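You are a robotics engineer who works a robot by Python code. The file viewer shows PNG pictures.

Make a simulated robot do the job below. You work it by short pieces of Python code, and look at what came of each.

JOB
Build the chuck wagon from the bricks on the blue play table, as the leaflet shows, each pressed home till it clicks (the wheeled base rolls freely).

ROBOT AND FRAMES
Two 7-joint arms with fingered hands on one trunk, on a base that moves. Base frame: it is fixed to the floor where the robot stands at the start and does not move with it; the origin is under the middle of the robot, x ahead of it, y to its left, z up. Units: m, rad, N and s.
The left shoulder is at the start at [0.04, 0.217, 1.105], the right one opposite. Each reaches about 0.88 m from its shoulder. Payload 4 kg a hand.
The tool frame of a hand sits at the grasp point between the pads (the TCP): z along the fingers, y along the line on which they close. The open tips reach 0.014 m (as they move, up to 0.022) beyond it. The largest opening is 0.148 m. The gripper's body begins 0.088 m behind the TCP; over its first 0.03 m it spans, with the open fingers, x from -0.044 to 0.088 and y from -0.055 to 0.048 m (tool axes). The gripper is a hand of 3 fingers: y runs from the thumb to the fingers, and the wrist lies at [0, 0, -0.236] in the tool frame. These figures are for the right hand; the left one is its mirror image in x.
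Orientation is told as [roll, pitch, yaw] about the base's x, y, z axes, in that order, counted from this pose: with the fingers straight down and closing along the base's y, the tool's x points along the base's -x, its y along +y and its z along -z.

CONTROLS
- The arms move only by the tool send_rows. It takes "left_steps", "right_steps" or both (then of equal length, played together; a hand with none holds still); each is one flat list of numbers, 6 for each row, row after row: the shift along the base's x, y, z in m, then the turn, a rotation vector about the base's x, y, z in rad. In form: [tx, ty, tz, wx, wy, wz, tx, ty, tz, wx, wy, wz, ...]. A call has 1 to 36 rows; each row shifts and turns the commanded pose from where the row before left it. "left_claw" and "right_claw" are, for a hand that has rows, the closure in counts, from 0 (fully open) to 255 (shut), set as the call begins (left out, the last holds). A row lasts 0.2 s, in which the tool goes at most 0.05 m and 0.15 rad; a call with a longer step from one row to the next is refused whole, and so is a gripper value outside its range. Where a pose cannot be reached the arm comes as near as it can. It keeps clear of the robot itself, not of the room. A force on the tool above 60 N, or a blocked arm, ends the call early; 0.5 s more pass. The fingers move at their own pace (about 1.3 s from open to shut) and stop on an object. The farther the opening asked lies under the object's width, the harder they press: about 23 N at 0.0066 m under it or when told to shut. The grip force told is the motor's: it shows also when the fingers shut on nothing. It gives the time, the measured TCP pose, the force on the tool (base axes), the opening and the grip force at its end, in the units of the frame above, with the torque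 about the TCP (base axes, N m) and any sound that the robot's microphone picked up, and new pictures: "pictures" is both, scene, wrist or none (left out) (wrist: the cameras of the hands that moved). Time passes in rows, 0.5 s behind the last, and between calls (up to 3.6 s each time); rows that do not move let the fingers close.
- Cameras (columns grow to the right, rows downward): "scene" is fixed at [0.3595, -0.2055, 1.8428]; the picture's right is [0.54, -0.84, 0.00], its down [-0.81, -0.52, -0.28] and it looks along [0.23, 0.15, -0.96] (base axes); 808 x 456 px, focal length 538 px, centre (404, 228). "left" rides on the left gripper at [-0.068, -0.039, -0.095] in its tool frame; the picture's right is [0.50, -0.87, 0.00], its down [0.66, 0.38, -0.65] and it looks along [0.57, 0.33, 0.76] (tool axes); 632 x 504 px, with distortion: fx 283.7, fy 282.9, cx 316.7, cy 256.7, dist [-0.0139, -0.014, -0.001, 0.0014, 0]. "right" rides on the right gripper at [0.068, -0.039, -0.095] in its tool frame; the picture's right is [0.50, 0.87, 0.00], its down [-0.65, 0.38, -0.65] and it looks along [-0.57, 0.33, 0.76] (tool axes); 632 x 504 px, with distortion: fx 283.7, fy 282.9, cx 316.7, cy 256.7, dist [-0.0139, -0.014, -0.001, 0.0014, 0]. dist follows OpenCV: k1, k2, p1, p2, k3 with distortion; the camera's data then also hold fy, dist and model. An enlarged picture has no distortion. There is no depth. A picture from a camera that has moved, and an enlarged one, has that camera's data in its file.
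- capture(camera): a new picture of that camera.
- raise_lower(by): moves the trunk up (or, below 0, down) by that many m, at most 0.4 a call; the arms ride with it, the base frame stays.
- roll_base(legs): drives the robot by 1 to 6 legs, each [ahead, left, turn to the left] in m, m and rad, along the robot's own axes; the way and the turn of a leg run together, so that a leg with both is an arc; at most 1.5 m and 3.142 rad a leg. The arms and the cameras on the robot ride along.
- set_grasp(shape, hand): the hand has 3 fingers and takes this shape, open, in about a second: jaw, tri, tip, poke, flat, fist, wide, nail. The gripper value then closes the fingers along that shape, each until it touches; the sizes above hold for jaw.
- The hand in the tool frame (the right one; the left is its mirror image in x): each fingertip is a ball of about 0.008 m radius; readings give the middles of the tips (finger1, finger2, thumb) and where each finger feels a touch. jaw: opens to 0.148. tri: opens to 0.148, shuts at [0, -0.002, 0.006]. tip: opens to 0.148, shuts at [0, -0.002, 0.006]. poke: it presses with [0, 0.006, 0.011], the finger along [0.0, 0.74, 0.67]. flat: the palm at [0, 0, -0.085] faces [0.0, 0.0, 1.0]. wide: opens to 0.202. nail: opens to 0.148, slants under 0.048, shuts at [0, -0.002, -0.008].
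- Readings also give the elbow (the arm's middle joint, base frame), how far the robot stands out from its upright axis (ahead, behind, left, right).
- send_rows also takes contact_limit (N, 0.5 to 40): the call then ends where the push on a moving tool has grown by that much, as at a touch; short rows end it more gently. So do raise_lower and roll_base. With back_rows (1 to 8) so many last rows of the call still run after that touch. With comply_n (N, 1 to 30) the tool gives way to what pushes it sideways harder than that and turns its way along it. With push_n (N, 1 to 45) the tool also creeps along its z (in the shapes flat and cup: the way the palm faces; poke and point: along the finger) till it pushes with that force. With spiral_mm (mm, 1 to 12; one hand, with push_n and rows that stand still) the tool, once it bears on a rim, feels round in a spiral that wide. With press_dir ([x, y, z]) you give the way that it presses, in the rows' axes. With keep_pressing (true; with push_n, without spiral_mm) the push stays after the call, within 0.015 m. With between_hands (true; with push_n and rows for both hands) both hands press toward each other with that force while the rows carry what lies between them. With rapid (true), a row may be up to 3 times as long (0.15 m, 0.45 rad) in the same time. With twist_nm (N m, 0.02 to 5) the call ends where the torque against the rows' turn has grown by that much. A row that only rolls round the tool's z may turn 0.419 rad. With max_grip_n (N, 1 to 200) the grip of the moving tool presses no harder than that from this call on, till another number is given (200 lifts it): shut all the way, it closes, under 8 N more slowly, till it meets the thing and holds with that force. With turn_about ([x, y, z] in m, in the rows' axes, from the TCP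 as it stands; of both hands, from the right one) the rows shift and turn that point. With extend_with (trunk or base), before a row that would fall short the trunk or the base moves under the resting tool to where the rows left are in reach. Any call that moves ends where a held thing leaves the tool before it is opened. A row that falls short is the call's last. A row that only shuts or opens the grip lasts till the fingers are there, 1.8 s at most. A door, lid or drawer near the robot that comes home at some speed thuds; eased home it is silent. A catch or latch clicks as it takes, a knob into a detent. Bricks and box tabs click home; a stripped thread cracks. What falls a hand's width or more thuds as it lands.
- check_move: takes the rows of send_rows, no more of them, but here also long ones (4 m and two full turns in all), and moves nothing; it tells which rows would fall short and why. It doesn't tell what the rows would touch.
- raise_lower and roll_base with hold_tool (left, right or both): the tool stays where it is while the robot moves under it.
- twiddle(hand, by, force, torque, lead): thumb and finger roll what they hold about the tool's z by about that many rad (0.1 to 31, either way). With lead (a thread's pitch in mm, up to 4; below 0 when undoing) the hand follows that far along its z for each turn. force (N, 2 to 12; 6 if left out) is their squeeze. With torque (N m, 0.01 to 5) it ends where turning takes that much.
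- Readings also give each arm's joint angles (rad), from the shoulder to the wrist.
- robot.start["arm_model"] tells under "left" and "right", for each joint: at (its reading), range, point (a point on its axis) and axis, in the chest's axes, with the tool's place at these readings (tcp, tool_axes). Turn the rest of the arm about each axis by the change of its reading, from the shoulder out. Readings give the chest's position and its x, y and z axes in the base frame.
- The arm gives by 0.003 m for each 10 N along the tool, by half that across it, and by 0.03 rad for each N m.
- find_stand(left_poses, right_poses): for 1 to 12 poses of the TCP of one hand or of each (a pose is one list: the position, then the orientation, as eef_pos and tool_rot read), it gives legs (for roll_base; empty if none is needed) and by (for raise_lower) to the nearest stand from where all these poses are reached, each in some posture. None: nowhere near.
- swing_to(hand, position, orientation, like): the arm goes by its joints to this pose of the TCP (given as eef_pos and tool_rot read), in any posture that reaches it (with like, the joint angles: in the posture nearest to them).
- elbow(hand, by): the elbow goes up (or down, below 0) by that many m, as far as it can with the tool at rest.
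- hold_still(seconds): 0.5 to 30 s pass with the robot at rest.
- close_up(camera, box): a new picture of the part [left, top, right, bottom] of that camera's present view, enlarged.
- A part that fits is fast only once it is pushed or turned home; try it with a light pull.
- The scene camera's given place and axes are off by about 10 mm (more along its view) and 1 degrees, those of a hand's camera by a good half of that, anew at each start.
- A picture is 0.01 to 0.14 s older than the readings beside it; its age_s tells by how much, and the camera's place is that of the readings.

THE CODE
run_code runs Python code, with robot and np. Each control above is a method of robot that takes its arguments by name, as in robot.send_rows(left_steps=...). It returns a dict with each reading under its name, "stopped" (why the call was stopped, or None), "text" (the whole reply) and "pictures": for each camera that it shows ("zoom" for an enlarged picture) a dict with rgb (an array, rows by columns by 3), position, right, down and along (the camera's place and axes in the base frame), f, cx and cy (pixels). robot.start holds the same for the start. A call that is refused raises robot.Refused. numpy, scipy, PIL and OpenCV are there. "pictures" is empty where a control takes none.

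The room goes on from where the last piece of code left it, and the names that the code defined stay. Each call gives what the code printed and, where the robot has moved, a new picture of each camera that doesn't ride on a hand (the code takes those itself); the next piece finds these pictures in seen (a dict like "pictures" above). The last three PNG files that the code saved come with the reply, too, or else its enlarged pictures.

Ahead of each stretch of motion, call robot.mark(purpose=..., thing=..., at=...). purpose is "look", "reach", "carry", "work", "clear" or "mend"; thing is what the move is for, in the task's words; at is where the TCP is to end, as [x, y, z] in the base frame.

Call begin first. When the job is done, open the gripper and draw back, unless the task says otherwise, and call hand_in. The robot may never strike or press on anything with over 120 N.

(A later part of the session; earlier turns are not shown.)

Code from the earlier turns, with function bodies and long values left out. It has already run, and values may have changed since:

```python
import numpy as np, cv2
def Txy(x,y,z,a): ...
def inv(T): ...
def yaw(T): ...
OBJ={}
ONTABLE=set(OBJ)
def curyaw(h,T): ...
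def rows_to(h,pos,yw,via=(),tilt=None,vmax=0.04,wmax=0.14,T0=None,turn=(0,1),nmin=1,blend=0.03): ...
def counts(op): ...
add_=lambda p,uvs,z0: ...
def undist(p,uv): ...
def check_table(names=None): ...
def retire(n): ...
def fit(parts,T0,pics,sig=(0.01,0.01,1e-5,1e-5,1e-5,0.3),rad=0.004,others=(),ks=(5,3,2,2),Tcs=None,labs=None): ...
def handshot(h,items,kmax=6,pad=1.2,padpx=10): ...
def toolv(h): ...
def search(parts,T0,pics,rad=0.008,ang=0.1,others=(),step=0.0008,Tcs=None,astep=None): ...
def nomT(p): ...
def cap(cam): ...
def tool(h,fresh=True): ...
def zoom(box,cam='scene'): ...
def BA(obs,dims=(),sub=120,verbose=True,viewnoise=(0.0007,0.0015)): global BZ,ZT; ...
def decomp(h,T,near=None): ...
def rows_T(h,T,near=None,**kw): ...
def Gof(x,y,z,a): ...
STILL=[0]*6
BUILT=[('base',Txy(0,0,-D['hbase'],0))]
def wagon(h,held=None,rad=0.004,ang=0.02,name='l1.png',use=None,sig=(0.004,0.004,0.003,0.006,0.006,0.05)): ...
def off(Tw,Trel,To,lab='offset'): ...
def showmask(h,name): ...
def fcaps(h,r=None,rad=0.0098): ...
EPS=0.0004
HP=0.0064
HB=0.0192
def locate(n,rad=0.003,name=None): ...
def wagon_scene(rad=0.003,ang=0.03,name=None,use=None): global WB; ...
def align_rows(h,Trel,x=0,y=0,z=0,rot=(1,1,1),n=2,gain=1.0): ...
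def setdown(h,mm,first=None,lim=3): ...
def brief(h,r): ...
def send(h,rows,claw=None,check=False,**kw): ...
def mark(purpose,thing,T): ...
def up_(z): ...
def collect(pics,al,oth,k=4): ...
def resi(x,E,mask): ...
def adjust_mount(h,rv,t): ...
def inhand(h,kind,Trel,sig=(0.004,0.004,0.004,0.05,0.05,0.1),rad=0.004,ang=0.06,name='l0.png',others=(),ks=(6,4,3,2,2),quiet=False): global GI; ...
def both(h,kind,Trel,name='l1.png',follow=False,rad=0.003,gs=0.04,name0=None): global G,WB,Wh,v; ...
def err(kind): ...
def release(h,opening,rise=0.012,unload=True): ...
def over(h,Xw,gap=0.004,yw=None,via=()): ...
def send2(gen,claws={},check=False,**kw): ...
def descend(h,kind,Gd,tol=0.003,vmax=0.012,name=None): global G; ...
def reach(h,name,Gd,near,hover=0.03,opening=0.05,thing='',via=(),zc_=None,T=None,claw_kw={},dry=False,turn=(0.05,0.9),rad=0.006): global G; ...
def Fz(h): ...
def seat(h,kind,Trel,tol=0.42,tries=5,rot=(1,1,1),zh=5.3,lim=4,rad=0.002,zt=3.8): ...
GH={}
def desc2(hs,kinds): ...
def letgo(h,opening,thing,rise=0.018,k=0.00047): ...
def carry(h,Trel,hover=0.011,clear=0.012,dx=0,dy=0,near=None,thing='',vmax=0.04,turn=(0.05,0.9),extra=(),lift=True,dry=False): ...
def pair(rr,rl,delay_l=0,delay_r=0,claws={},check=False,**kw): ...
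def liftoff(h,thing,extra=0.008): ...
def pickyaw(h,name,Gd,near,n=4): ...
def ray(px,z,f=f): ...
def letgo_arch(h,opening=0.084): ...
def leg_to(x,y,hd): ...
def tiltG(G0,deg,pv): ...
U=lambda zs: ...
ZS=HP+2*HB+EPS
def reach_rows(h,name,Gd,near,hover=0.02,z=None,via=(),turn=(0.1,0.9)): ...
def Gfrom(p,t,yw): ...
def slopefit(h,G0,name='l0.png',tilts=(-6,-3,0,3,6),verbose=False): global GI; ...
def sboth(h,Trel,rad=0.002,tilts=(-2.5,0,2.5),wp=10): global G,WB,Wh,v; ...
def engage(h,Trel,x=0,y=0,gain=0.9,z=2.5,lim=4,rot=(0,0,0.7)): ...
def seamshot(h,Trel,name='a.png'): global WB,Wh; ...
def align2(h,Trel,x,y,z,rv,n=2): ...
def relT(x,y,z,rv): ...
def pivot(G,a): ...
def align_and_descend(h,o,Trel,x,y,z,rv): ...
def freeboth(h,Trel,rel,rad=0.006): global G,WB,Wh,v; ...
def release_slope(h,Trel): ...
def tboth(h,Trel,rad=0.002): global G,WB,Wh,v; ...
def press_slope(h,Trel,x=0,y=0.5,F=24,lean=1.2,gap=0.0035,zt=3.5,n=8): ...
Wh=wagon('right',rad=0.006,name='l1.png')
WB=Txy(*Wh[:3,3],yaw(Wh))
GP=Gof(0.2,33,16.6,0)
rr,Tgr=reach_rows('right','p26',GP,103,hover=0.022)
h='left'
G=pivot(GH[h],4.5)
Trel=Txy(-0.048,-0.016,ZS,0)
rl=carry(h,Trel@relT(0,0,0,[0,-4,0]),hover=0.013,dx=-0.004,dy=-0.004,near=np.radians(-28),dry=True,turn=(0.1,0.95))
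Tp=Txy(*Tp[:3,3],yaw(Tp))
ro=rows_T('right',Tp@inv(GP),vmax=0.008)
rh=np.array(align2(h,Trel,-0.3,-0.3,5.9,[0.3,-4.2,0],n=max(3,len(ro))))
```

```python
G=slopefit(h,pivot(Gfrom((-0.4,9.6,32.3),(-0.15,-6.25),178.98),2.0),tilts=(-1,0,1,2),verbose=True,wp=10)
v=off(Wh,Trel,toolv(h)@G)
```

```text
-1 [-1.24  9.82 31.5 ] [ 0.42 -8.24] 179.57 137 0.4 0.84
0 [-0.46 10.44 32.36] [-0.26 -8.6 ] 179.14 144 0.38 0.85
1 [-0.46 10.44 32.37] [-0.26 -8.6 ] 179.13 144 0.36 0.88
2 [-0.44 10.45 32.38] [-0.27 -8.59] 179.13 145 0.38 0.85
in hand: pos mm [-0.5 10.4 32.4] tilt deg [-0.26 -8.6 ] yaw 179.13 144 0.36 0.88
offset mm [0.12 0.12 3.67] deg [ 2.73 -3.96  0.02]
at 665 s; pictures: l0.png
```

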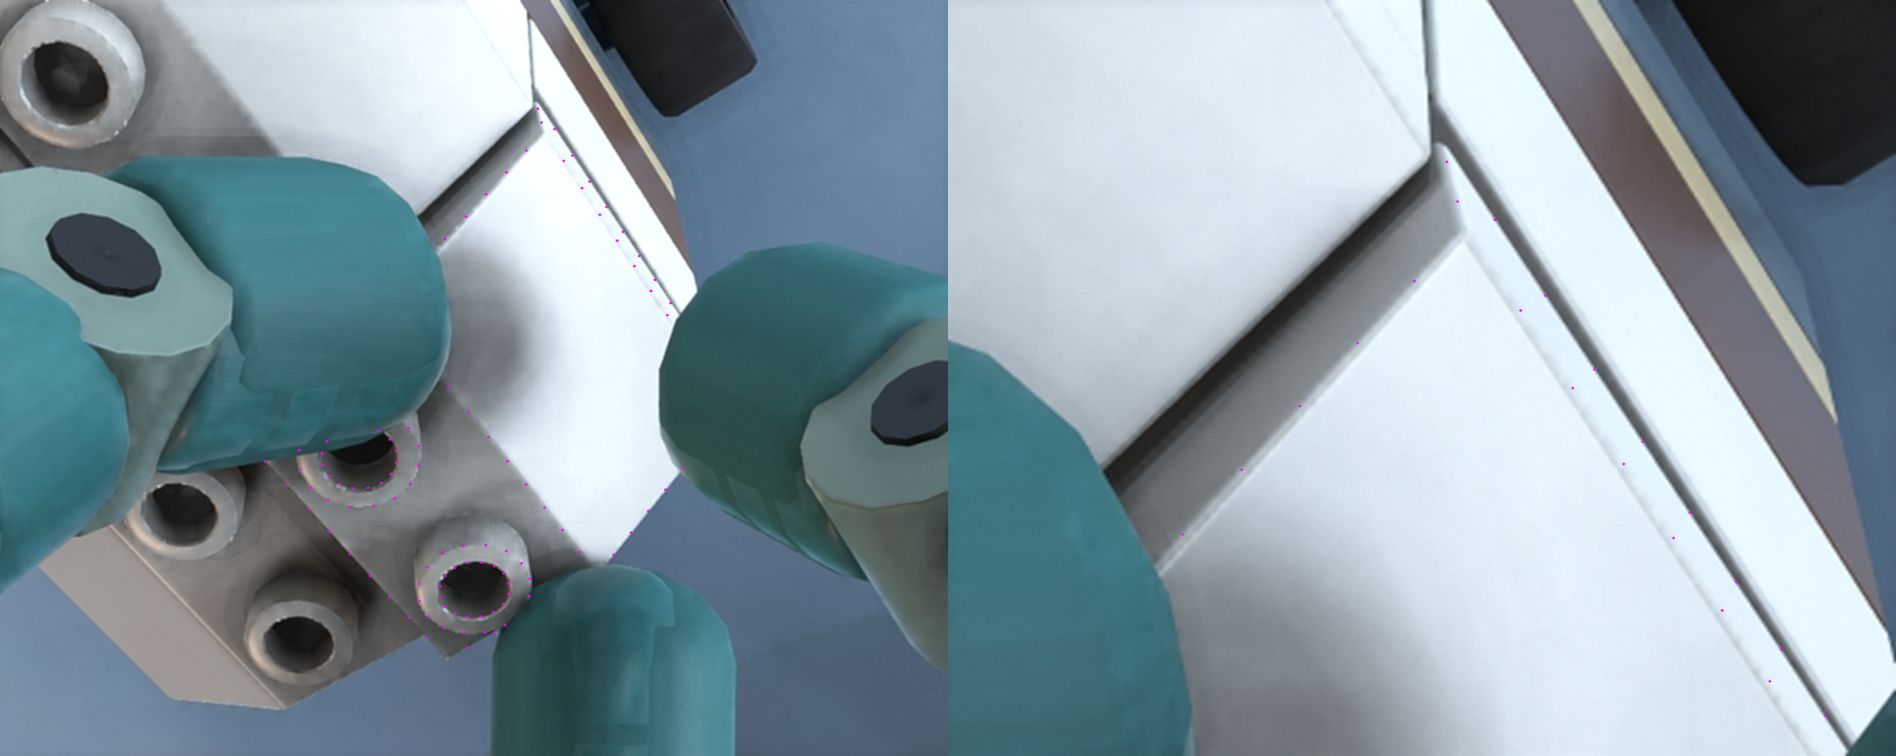

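```python
rel=relT(0,0,3.7,[0,-3.5,0])
mark('clear','white slope',toolv(h)[:3,3]+up_(0.011))
send(h,U([0,0.7,3.8,6.5]),claw=counts(0.033))
Wh=wagon(h,('slope',inv(toolv(h))@WB@Trel@rel),rad=0.006,name='l1.png',sig=(0.004,0.004,0.003,0.004,0.004,0.05));WB=Txy(*Wh[:3,3],yaw(Wh))
G=slopefit(h,inv(toolv(h))@Wh@Trel@rel,tilts=(-5,-2.5,0,2.5),wp=0,verbose=True)
v=off(Wh,Trel,toolv(h)@G)
```

```text
left t 667.4 pos [0.6293, -0.2033, 0.8431] rot [-0.103, -0.069, -0.505] F [-0.8, -0.6, 0.6] M [0.0, 0.05, -0.03] open 0.0342 grip 0.0
  tips [[-21.3, 11.6, 5.4], [22.2, 12.6, 6.2], [0.3, -24.9, 6.0]] q [1.689, -0.058, -1.815, 1.618, -1.857, 1.407, -1.07]  []
wagon moved (own axes) mm [1.98   0.9349 0.3059] rot deg [0.0464 0.2243 0.057 ] {'n': 1318, 'med': 0.31, 'inl': 0.92, 'sd': array([0.0543, 0.0375, 0.0774, 0.8718, 0.8879, 0.5335])}
-5 [-2.97  9.52 40.  ] [ 1.59 -5.86] 179.92 122 0.43 0.88
-2.5 [-1.81 10.67 41.27] [ 0.2  -7.58] 179.76 125 0.34 0.88
0 [-0.98 11.22 42.28] [-0.54 -7.55] 179.04 133 0.34 0.86
2.5 [-0.99 11.21 42.27] [-0.51 -7.55] 179.06 132 0.35 0.85
in hand: pos mm [-1.  11.2 42.3] tilt deg [-0.54 -7.55] yaw 179.04 133 0.34 0.86
offset mm [0.08 0.08 3.46] deg [ 1.59 -3.71  0.01]
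at 667 s; pictures: scene, l1.png, l0.png
```

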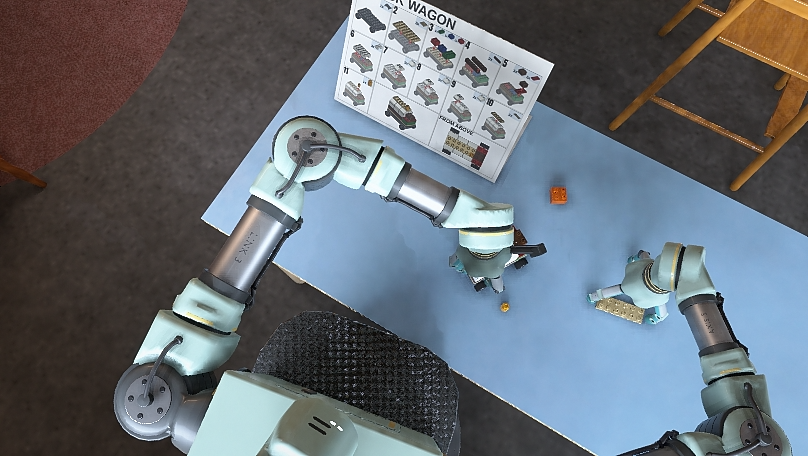

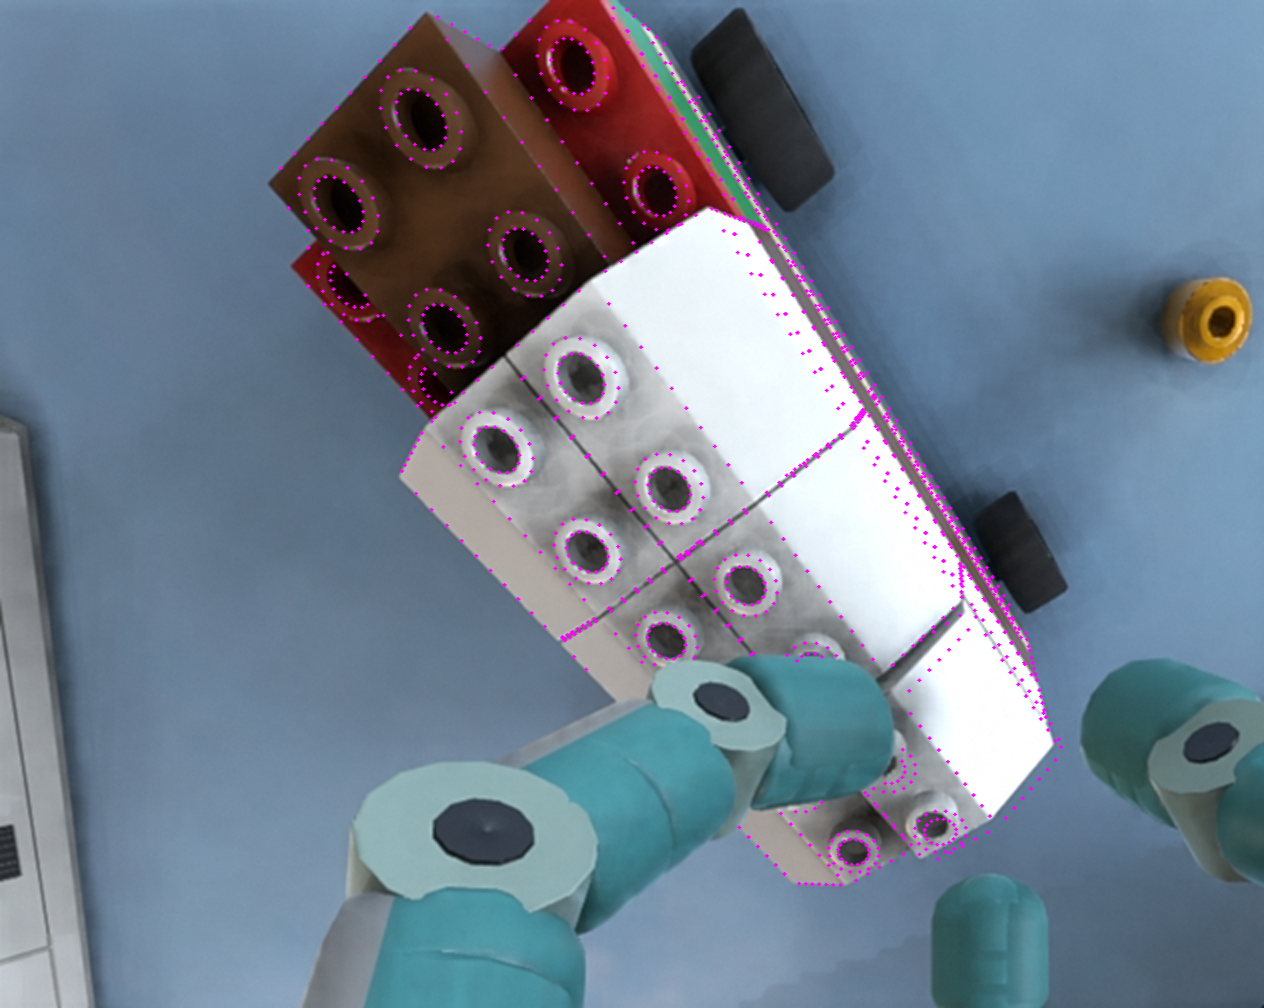

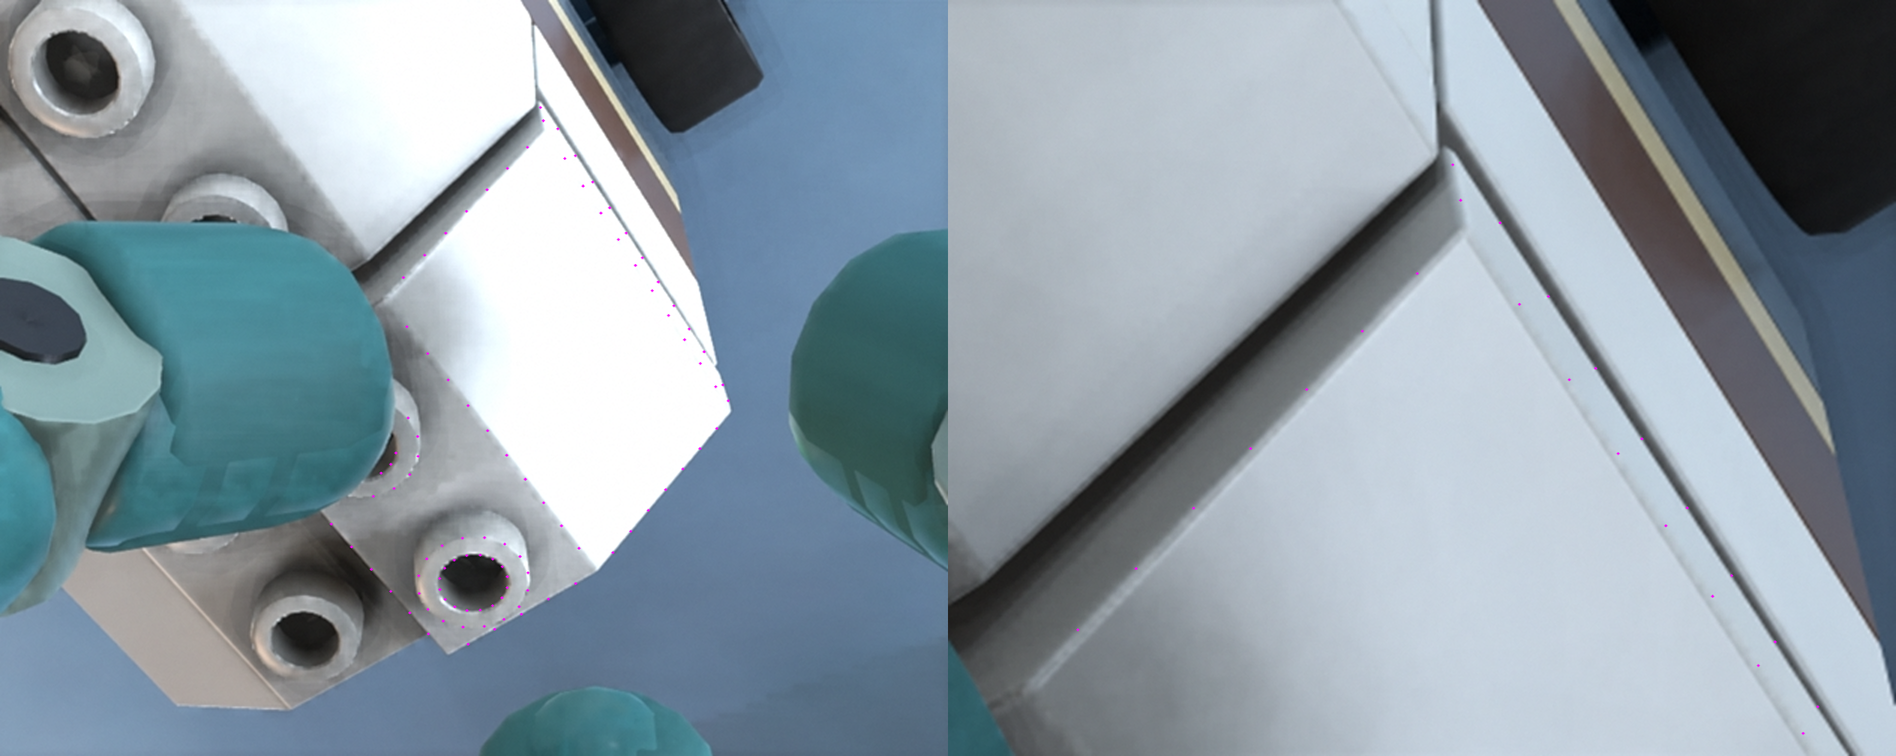

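```python
r=press_slope(h,Trel,x=2.0,y=2.3,F=30,lean=1.3,zt=4.2)
seamshot(h,Trel)
```

```text
left t 669.2 pos [0.6368, -0.1993, 0.843] rot [-0.008, 0.002, -0.509] F [0.7, 0.1, -1.1] M [-0.01, -0.01, -0.02] open 0.0 grip 14.4
  tips [[-5.7, 4.2, 7.0], [7.3, 4.3, 6.2], [0.1, -5.9, 6.5]] q [1.728, -0.138, -1.868, 1.508, -1.819, 1.497, -1.155]  []
left t 671.0 pos [0.6391, -0.2001, 0.8331] rot [0.0, -0.005, -0.505] F [0.7, 1.5, 28.1] M [0.12, -0.05, 0.0] open 0.0 grip 15.2
  tips [[-4.5, 4.1, 4.1], [7.4, 2.8, 5.7], [-0.2, -4.7, 5.9]] q [1.712, -0.15, -1.881, 1.491, -1.834, 1.484, -1.145]  ['left_touch: [[-0.0006, 0.0023, 0.0096], -, -]', 'heard: click']
wagon moved (own axes) mm [-0.5476 -0.2482 -0.1667] rot deg [ 0.1696 -0.0013  0.0591] {'n': 1262, 'med': 0.27, 'inl': 0.91, 'sd': array([0.0549, 0.0359, 0.068 , 0.862 , 0.9147, 0.5601])}
at 671 s; pictures: scene, l1.png, a.png
```

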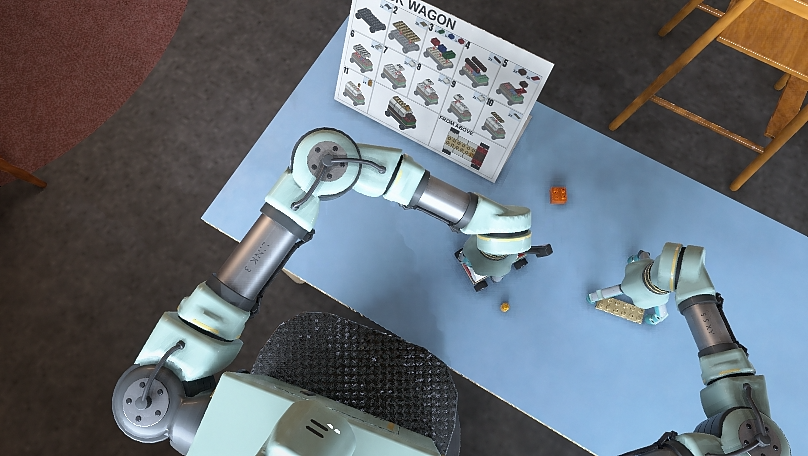

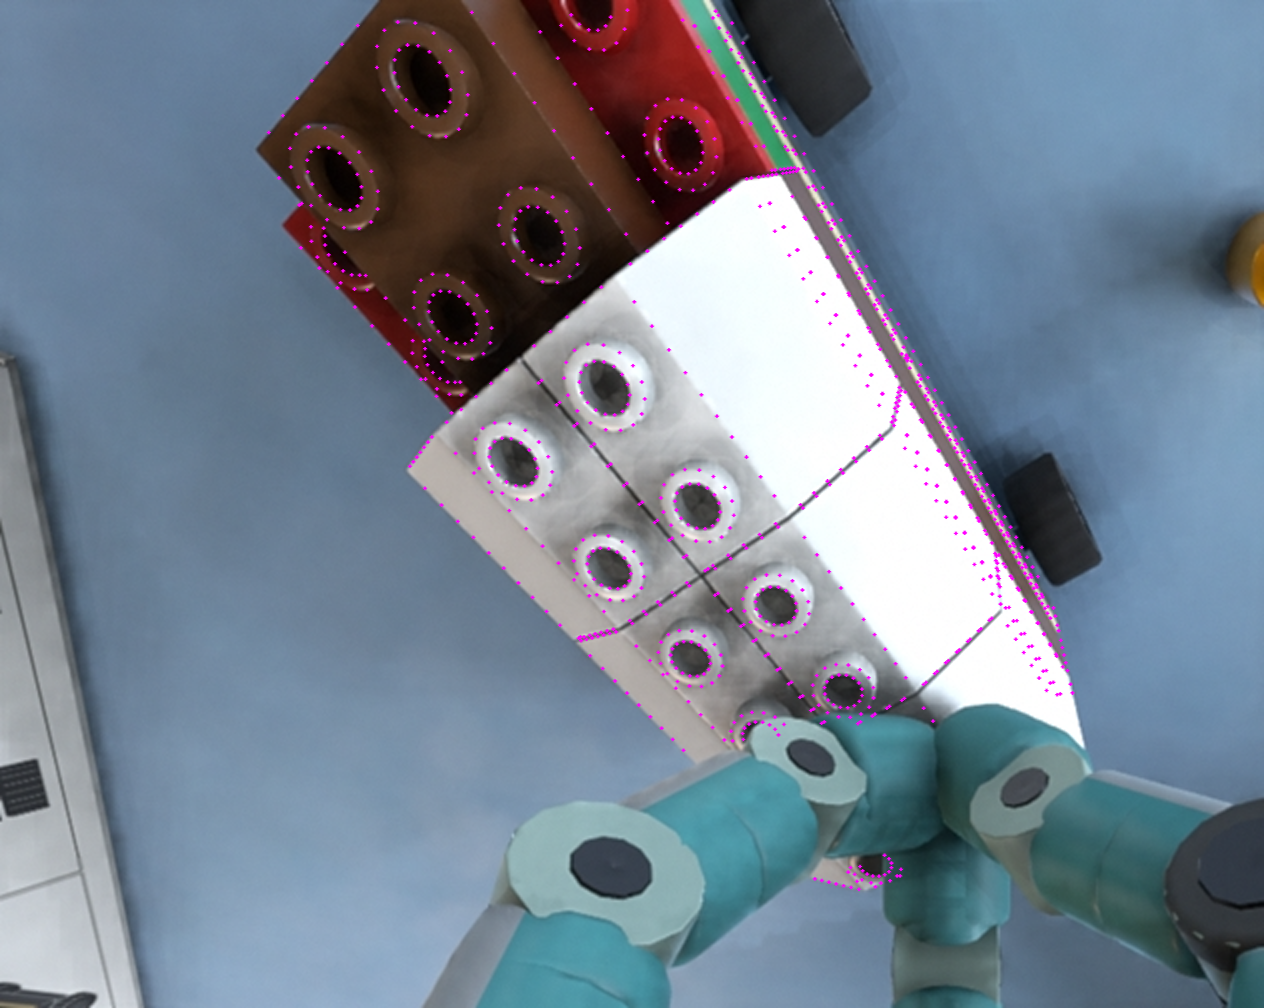

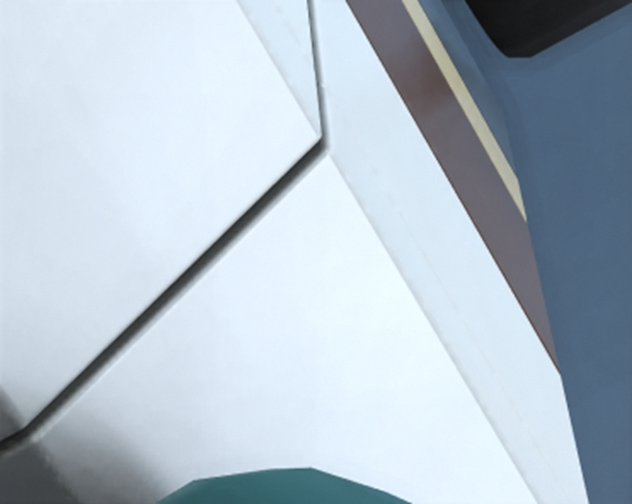

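```python
BUILT.append(('slope',Trel));ONTABLE.discard('s3')
d=0.00047*Fz('left')*1000
mark('clear','white slope',toolv('left')[:3,3]+up_(0.01))
Tr=toolv('right');Tp=Tr@GH['right'];dl=Tr[:3,:3]@np.array([0.0002,0.0016,0]);dl[2]=0
r=pair(np.array([np.r_[dl/2,0,0,0]]*2),U([d*0.55,d*0.45+1,10]))
Wh=wagon('left',rad=0.006,name='l1.png');WB=Txy(*Wh[:3,3],yaw(Wh))
h='right';G=inhand(h,'p26',inv(toolv(h))@Tp,rad=0.002,name=None)
mark('reach','tan 2x6 plate',toolv(h))
send(h,[STILL]*3,push_n=4)
G=inhand(h,'p26',inv(toolv(h))@Tp,rad=0.002,name='l0.png')
```

```text
rows 2 3 least distance 0.326
right t 672.1 pos [0.7732, -0.478, 0.7365] rot [-0.005, -0.002, 1.802] F [-0.3, -0.7, 0.8] M [0.02, -0.02, -0.03] open 0.1182 grip 0.1
  tips [[59.9, 34.6, 5.9], [-58.8, 33.8, 6.8], [0.0, -67.9, 6.0]] q [1.314, 1.08, -1.628, 1.518, -2.128, 1.513, 0.019]  []
left t 672.1 pos [0.6372, -0.1998, 0.8439] rot [-0.002, 0.003, -0.507] F [-0.6, -0.2, 0.1] M [0.03, -0.01, 0.0] open 0.0 grip 15.2
  tips [[-4.9, 4.8, 5.8], [6.0, 3.9, 5.9], [-0.2, -4.7, 5.9]] q [1.735, -0.145, -1.869, 1.506, -1.815, 1.499, -1.152]  []
wagon moved (own axes) mm [-0.4629 -0.5763  0.9362] rot deg [ 0.0993  0.038  -0.0036] {'n': 1265, 'med': 0.28, 'inl': 0.92, 'sd': array([0.049 , 0.0334, 0.0619, 0.7699, 0.8298, 0.4691])}
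in hand: pos mm [ 0.4 32.1 16.8] tilt deg [ 0.16 -0.41] yaw 0.3 690 0.23 0.96
right t 673.0 pos [0.7736, -0.4783, 0.7345] rot [-0.005, -0.004, 1.802] F [0.7, -0.6, 4.3] M [0.06, 0.16, 0.03] open 0.1182 grip 0.1
  tips [[59.4, 35.3, 6.8], [-59.2, 34.7, 6.3], [0.0, -67.9, 6.0]] q [1.307, 1.077, -1.627, 1.508, -2.122, 1.506, 0.016]  ['right_touch: [[0.0628, 0.0357, 0.014], [-0.0633, 0.036, 0.0142], -]']
in hand: pos mm [ 0.  32.6 14.4] tilt deg [-0.03 -0.3 ] yaw 0.25 688 0.24 0.95
at 673 s; pictures: scene, l1.png, l0.png
```

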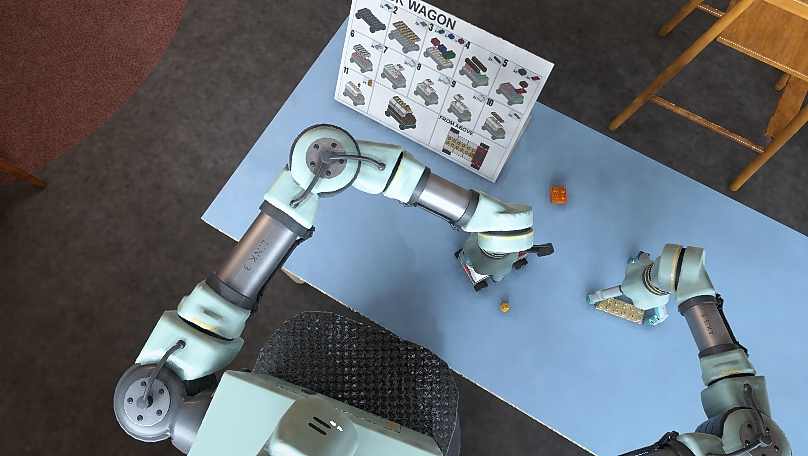

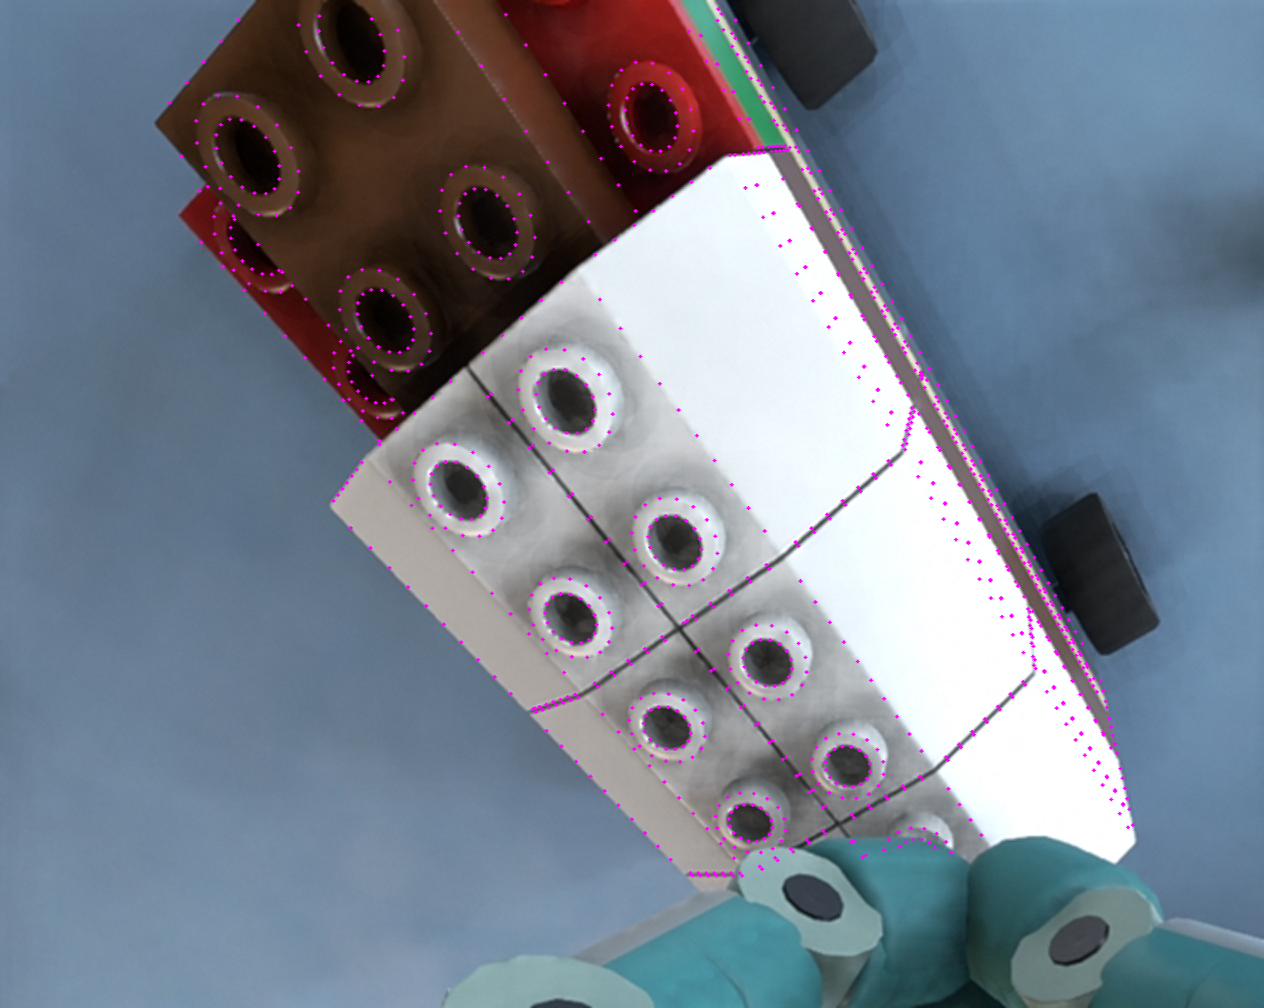

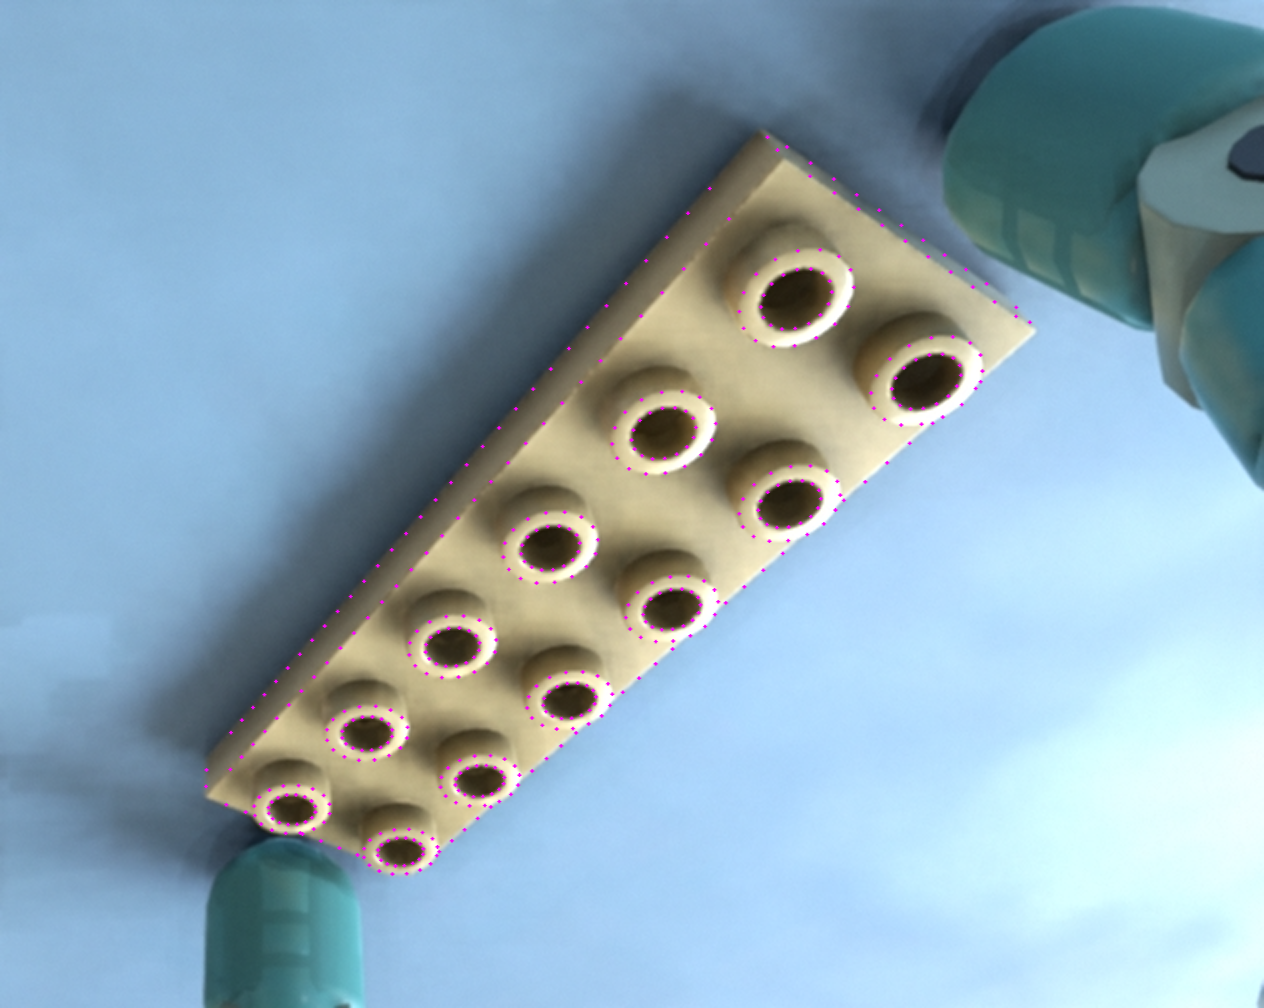

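```python
r=send(h,[STILL],claw=counts(0.088),push_n=4,max_grip_n=5)
G=inhand(h,'p26',G,rad=0.004,name='l0.png')
```

```text
right t 674.0 pos [0.7733, -0.478, 0.7358] rot [-0.001, -0.001, 1.801] F [-1.3, -0.5, 5.7] M [-0.08, 0.18, -0.01] open 0.1037 grip 4.4
  tips [[52.6, 28.9, 5.6], [-53.7, 29.8, 6.2], [-0.1, -57.6, 6.0]] q [1.309, 1.075, -1.628, 1.504, -2.122, 1.511, 0.012]  ['right_touch: [[0.0491, 0.0296, 0.0098], [-0.0494, 0.03, 0.0101], -]']
in hand: pos mm [-0.1 29.7 14.8] tilt deg [0.04 0.05] yaw 0.14 668 0.27 0.96
at 674 s; pictures: scene, l0.png
```

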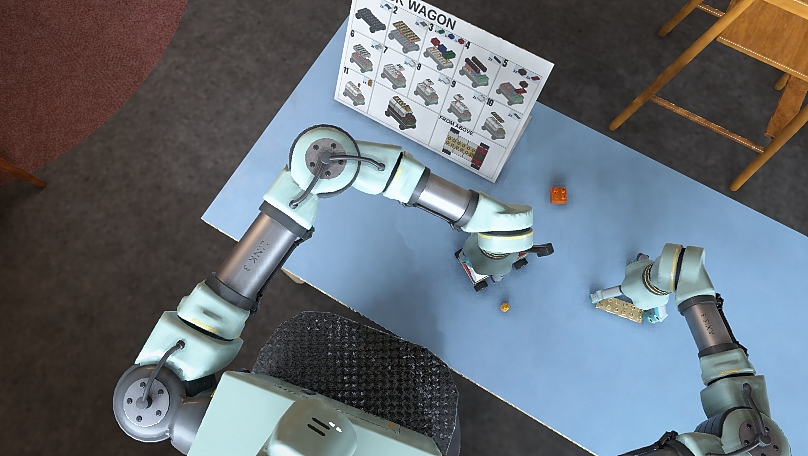

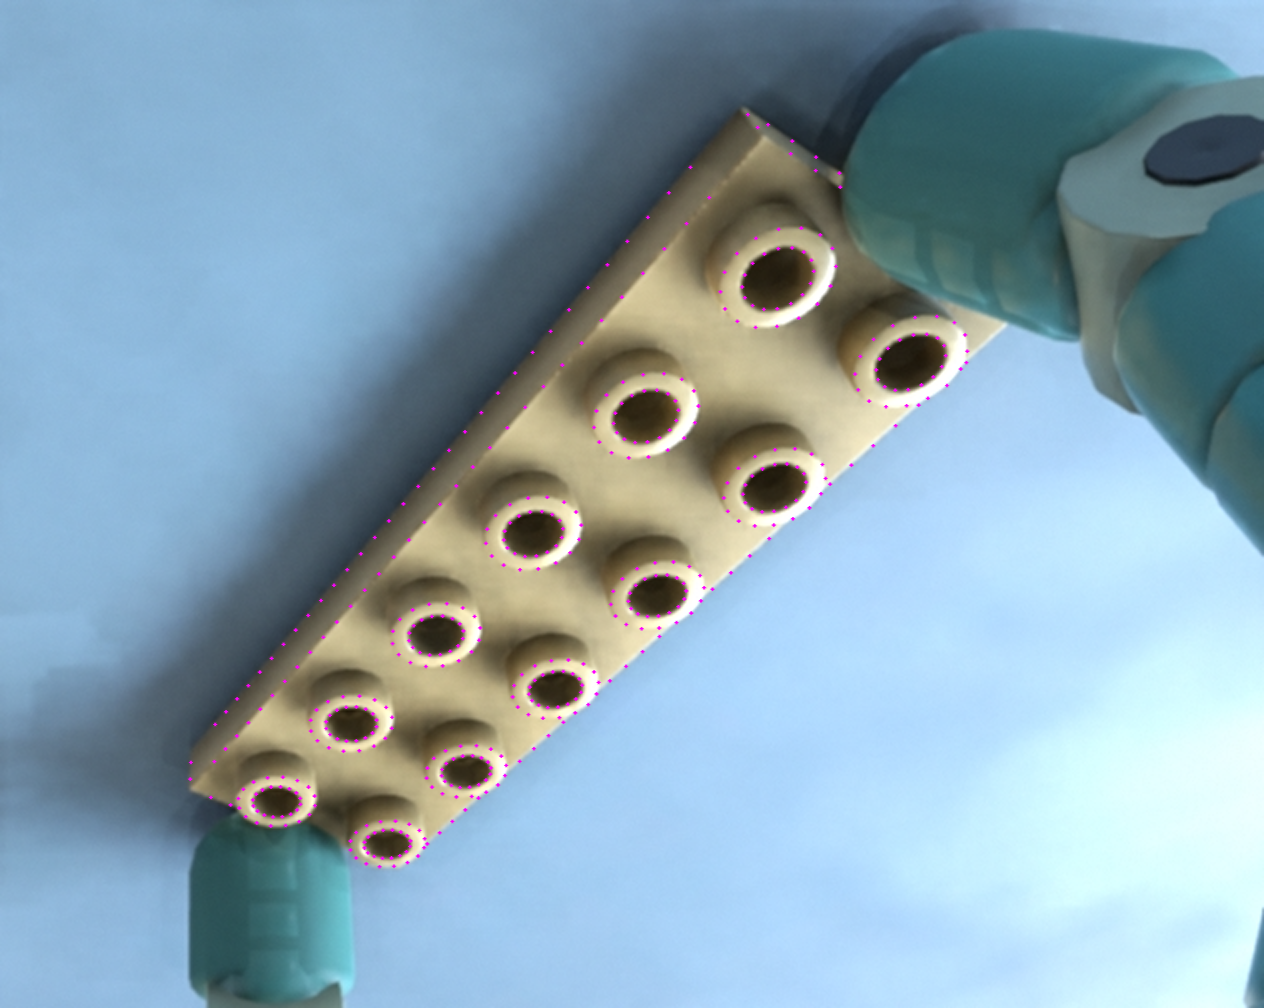

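```python
mark('carry','tan 2x6 plate',toolv(h)[:3,3]+up_(0.011))
r=send(h,U([2,2.5,3.5,5]))
Ga=inhand(h,'p26',G@Txy(0,0,-0.002,0),rad=0.004,name='l0.png',sig=(0.004,0.004,0.006,0.15,0.15,0.1),ks=(12,8,6,4,3,2,2))
```

```text
right t 675.3 pos [0.7726, -0.4801, 0.7378] rot [0.01, -0.002, 1.798] F [-1.0, -1.0, 5.5] M [0.03, 0.17, -0.01] open 0.0954 grip 5.0
  tips [[48.0, 26.2, 5.5], [-49.2, 26.9, 6.1], [0.3, -54.4, 6.1]] q [1.319, 1.073, -1.63, 1.501, -2.119, 1.531, 0.003] STOP stopped in row 3 (right hand): the held thing left the tool; the commanded pose is now the ['right_touch: [[0.0463, 0.0263, 0.0123], [-0.0477, 0.027, 0.0122], -]']
in hand: pos mm [-0.4 28.2 18.8] tilt deg [-0.16  0.53] yaw 0.02 624 0.24 0.96
at 675 s; pictures: scene, l0.png
```

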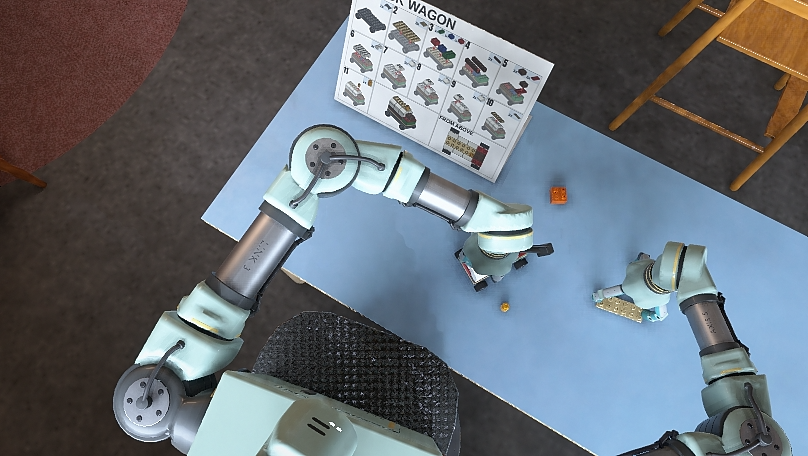

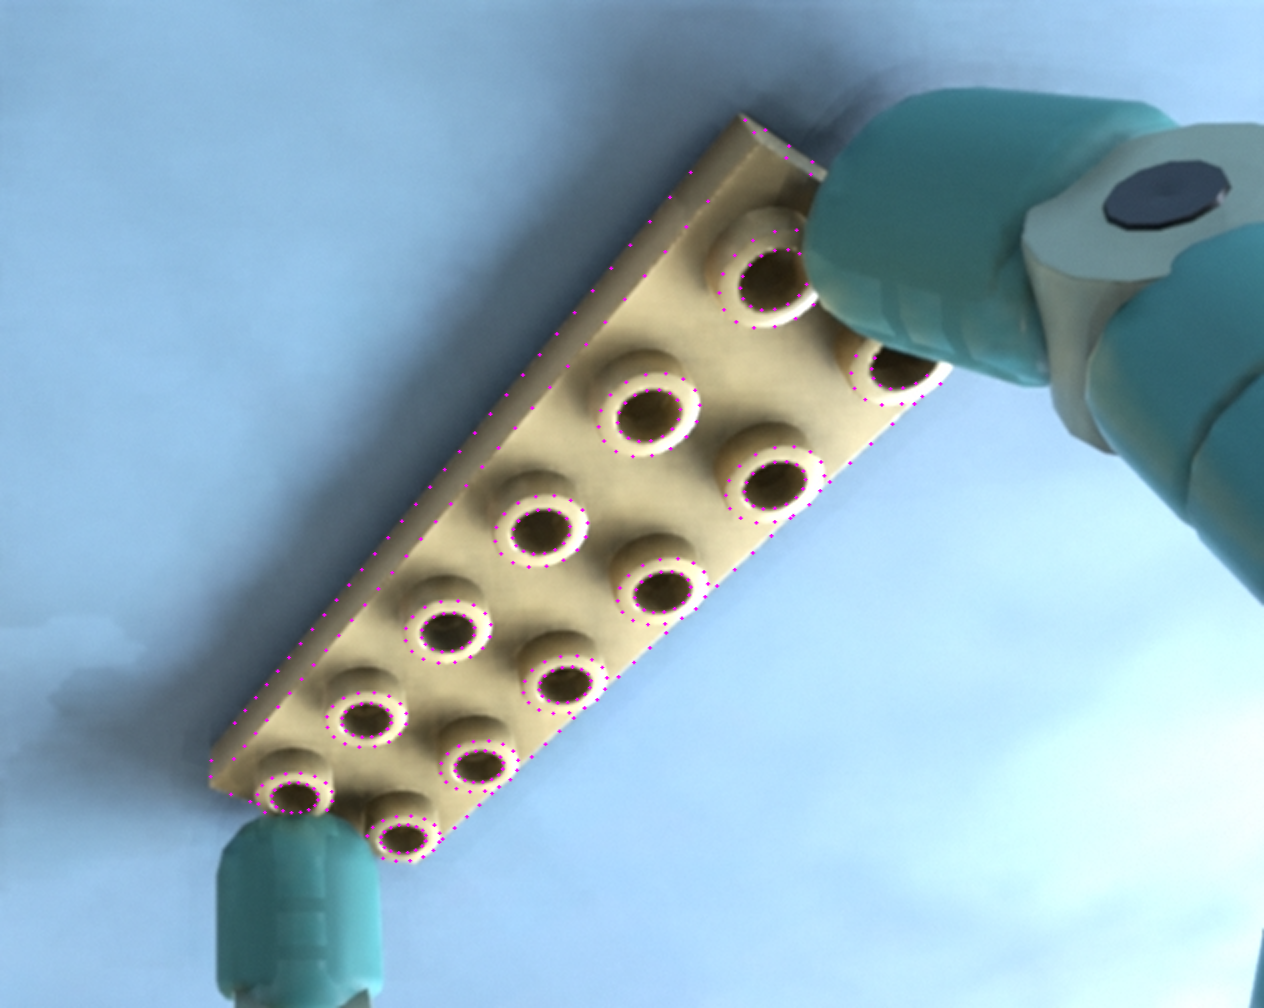

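```python
print(r['stopped'])
G=Ga
r=send(h,U([1.2,1.2,1.5,2,3]))
print(r['stopped'])
Ga=inhand(h,'p26',G@Txy(0,0,-0.001,0),rad=0.004,name='l0.png',sig=(0.004,0.004,0.006,0.15,0.15,0.1),ks=(12,8,6,4,3,2,2))
print((toolv(h)@Ga)[:3,3])
```

```text
stopped in row 3 (right hand): the held thing left the tool; the commanded pose is now the measured one
right t 676.9 pos [0.7706, -0.4788, 0.7435] rot [0.008, -0.002, 1.799] F [-0.6, -0.3, 0.4] M [0.01, -0.01, -0.01] open 0.0927 grip 4.9
  tips [[48.0, 24.1, 6.1], [-49.5, 24.8, 5.9], [0.3, -54.4, 6.1]] q [1.332, 1.08, -1.63, 1.517, -2.124, 1.545, 0.005]  ['right_touch: [[0.0473, 0.0277, 0.0143], [-0.0482, 0.029, 0.015], -]']
None
in hand: pos mm [-0.4 27.5 19.7] tilt deg [-0.13 -7.77] yaw -0.18 640 0.24 0.93
[ 0.7437 -0.4845  0.7244]
at 677 s; pictures: scene, l0.png
```

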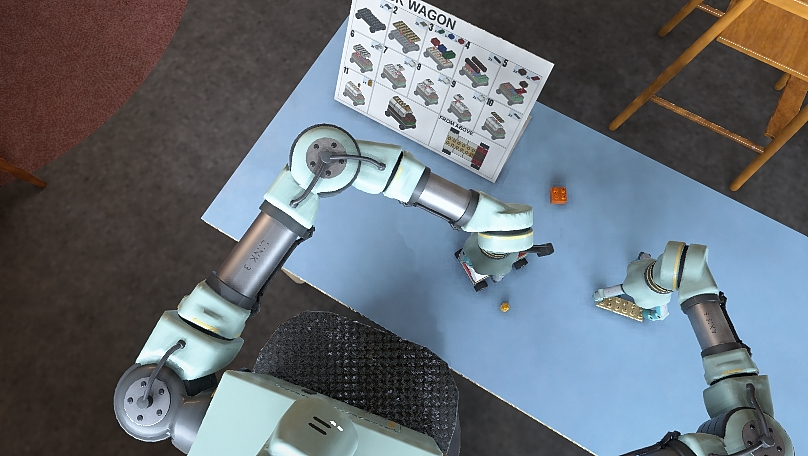

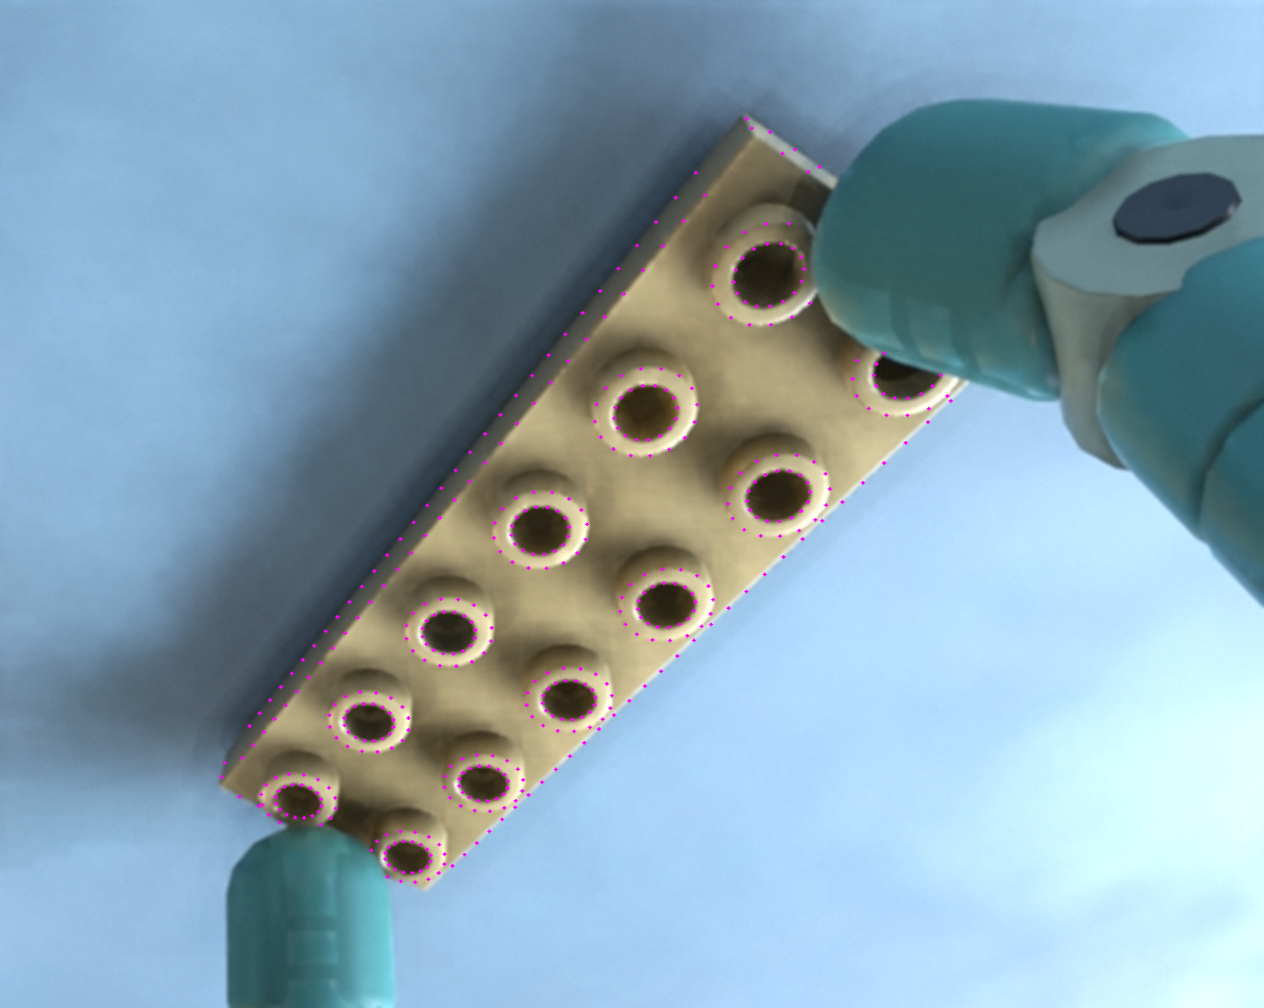

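```python
G=Ga;GH['right']=G;Trel=Txy(-0.016,0,HP+3*HB+EPS,0)
rr=carry(h,Trel,hover=0.011,near=np.radians(152),dry=True,vmax=0.032,turn=(0.2,0.9))
T0=toolv('left');pl=np.array([0.47,0.17,0.90])
rl=rows_to('left',pl,np.radians(0),via=[T0[:3,3]+[-0.008,0.016,0.025]],nmin=12)
pair(rr,rl,check=True)
mark('carry','tan 2x6 plate',WB@Trel@inv(G))
r=pair(rr,rl,claws={'left':counts(0.07)})
both(h,'p26',Trel,rad=0.005,gs=0.1,name='l1.png',name0='l0.png')
```

```text
goal (array([ 0.6808, -0.1782,  0.8502]), np.float64(2.6515716440808346), array([ 0.1211, -0.0619, -0.0002])) 16
rows 16 13 least distance 0.337
rows 16 13 least distance 0.337
right t 681.2 pos [0.6828, -0.1775, 0.85] rot [-0.142, 0.003, 2.654] F [0.7, -0.2, -0.4] M [0.02, -0.02, 0.0] open 0.0927 grip 4.6
  tips [[48.0, 24.1, 6.1], [-49.5, 24.8, 5.9], [0.3, -54.4, 6.1]] q [1.531, 0.642, -1.576, 1.979, -2.213, 1.723, -0.033]  ['right_touch: [[0.0472, 0.0299, 0.015], [-0.048, 0.0307, 0.0154], -]']
left t 681.2 pos [0.4701, 0.1685, 0.8974] rot [0.0, 0.002, 0.0] F [-1.1, 0.4, -0.6] M [0.01, 0.02, 0.02] open 0.0702 grip 0.1
  tips [[-36.9, 20.7, 5.8], [36.9, 20.8, 6.5], [0.2, -42.9, 5.9]] q [2.039, 1.031, -2.021, 2.382, -1.936, 1.646, -1.014]  []
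in hand: pos mm [-0.4 27.5 19.7] tilt deg [-0.18 -9.71] yaw -0.17 645 0.31 0.91
wagon moved (own axes) mm [ 0.9385 -0.4354 -0.6045] rot deg [ 0.0702  0.1429 -0.1069] {'n': 872, 'med': 0.42, 'inl': 0.89, 'sd': array([0.0702, 0.0548, 0.1339, 1.305 , 1.518 , 0.6658])}
offset mm [ 0.08  1.76 11.59] deg [-1.67 -0.49  0.17]
at 681 s; pictures: scene, l0.png, l1.png
```

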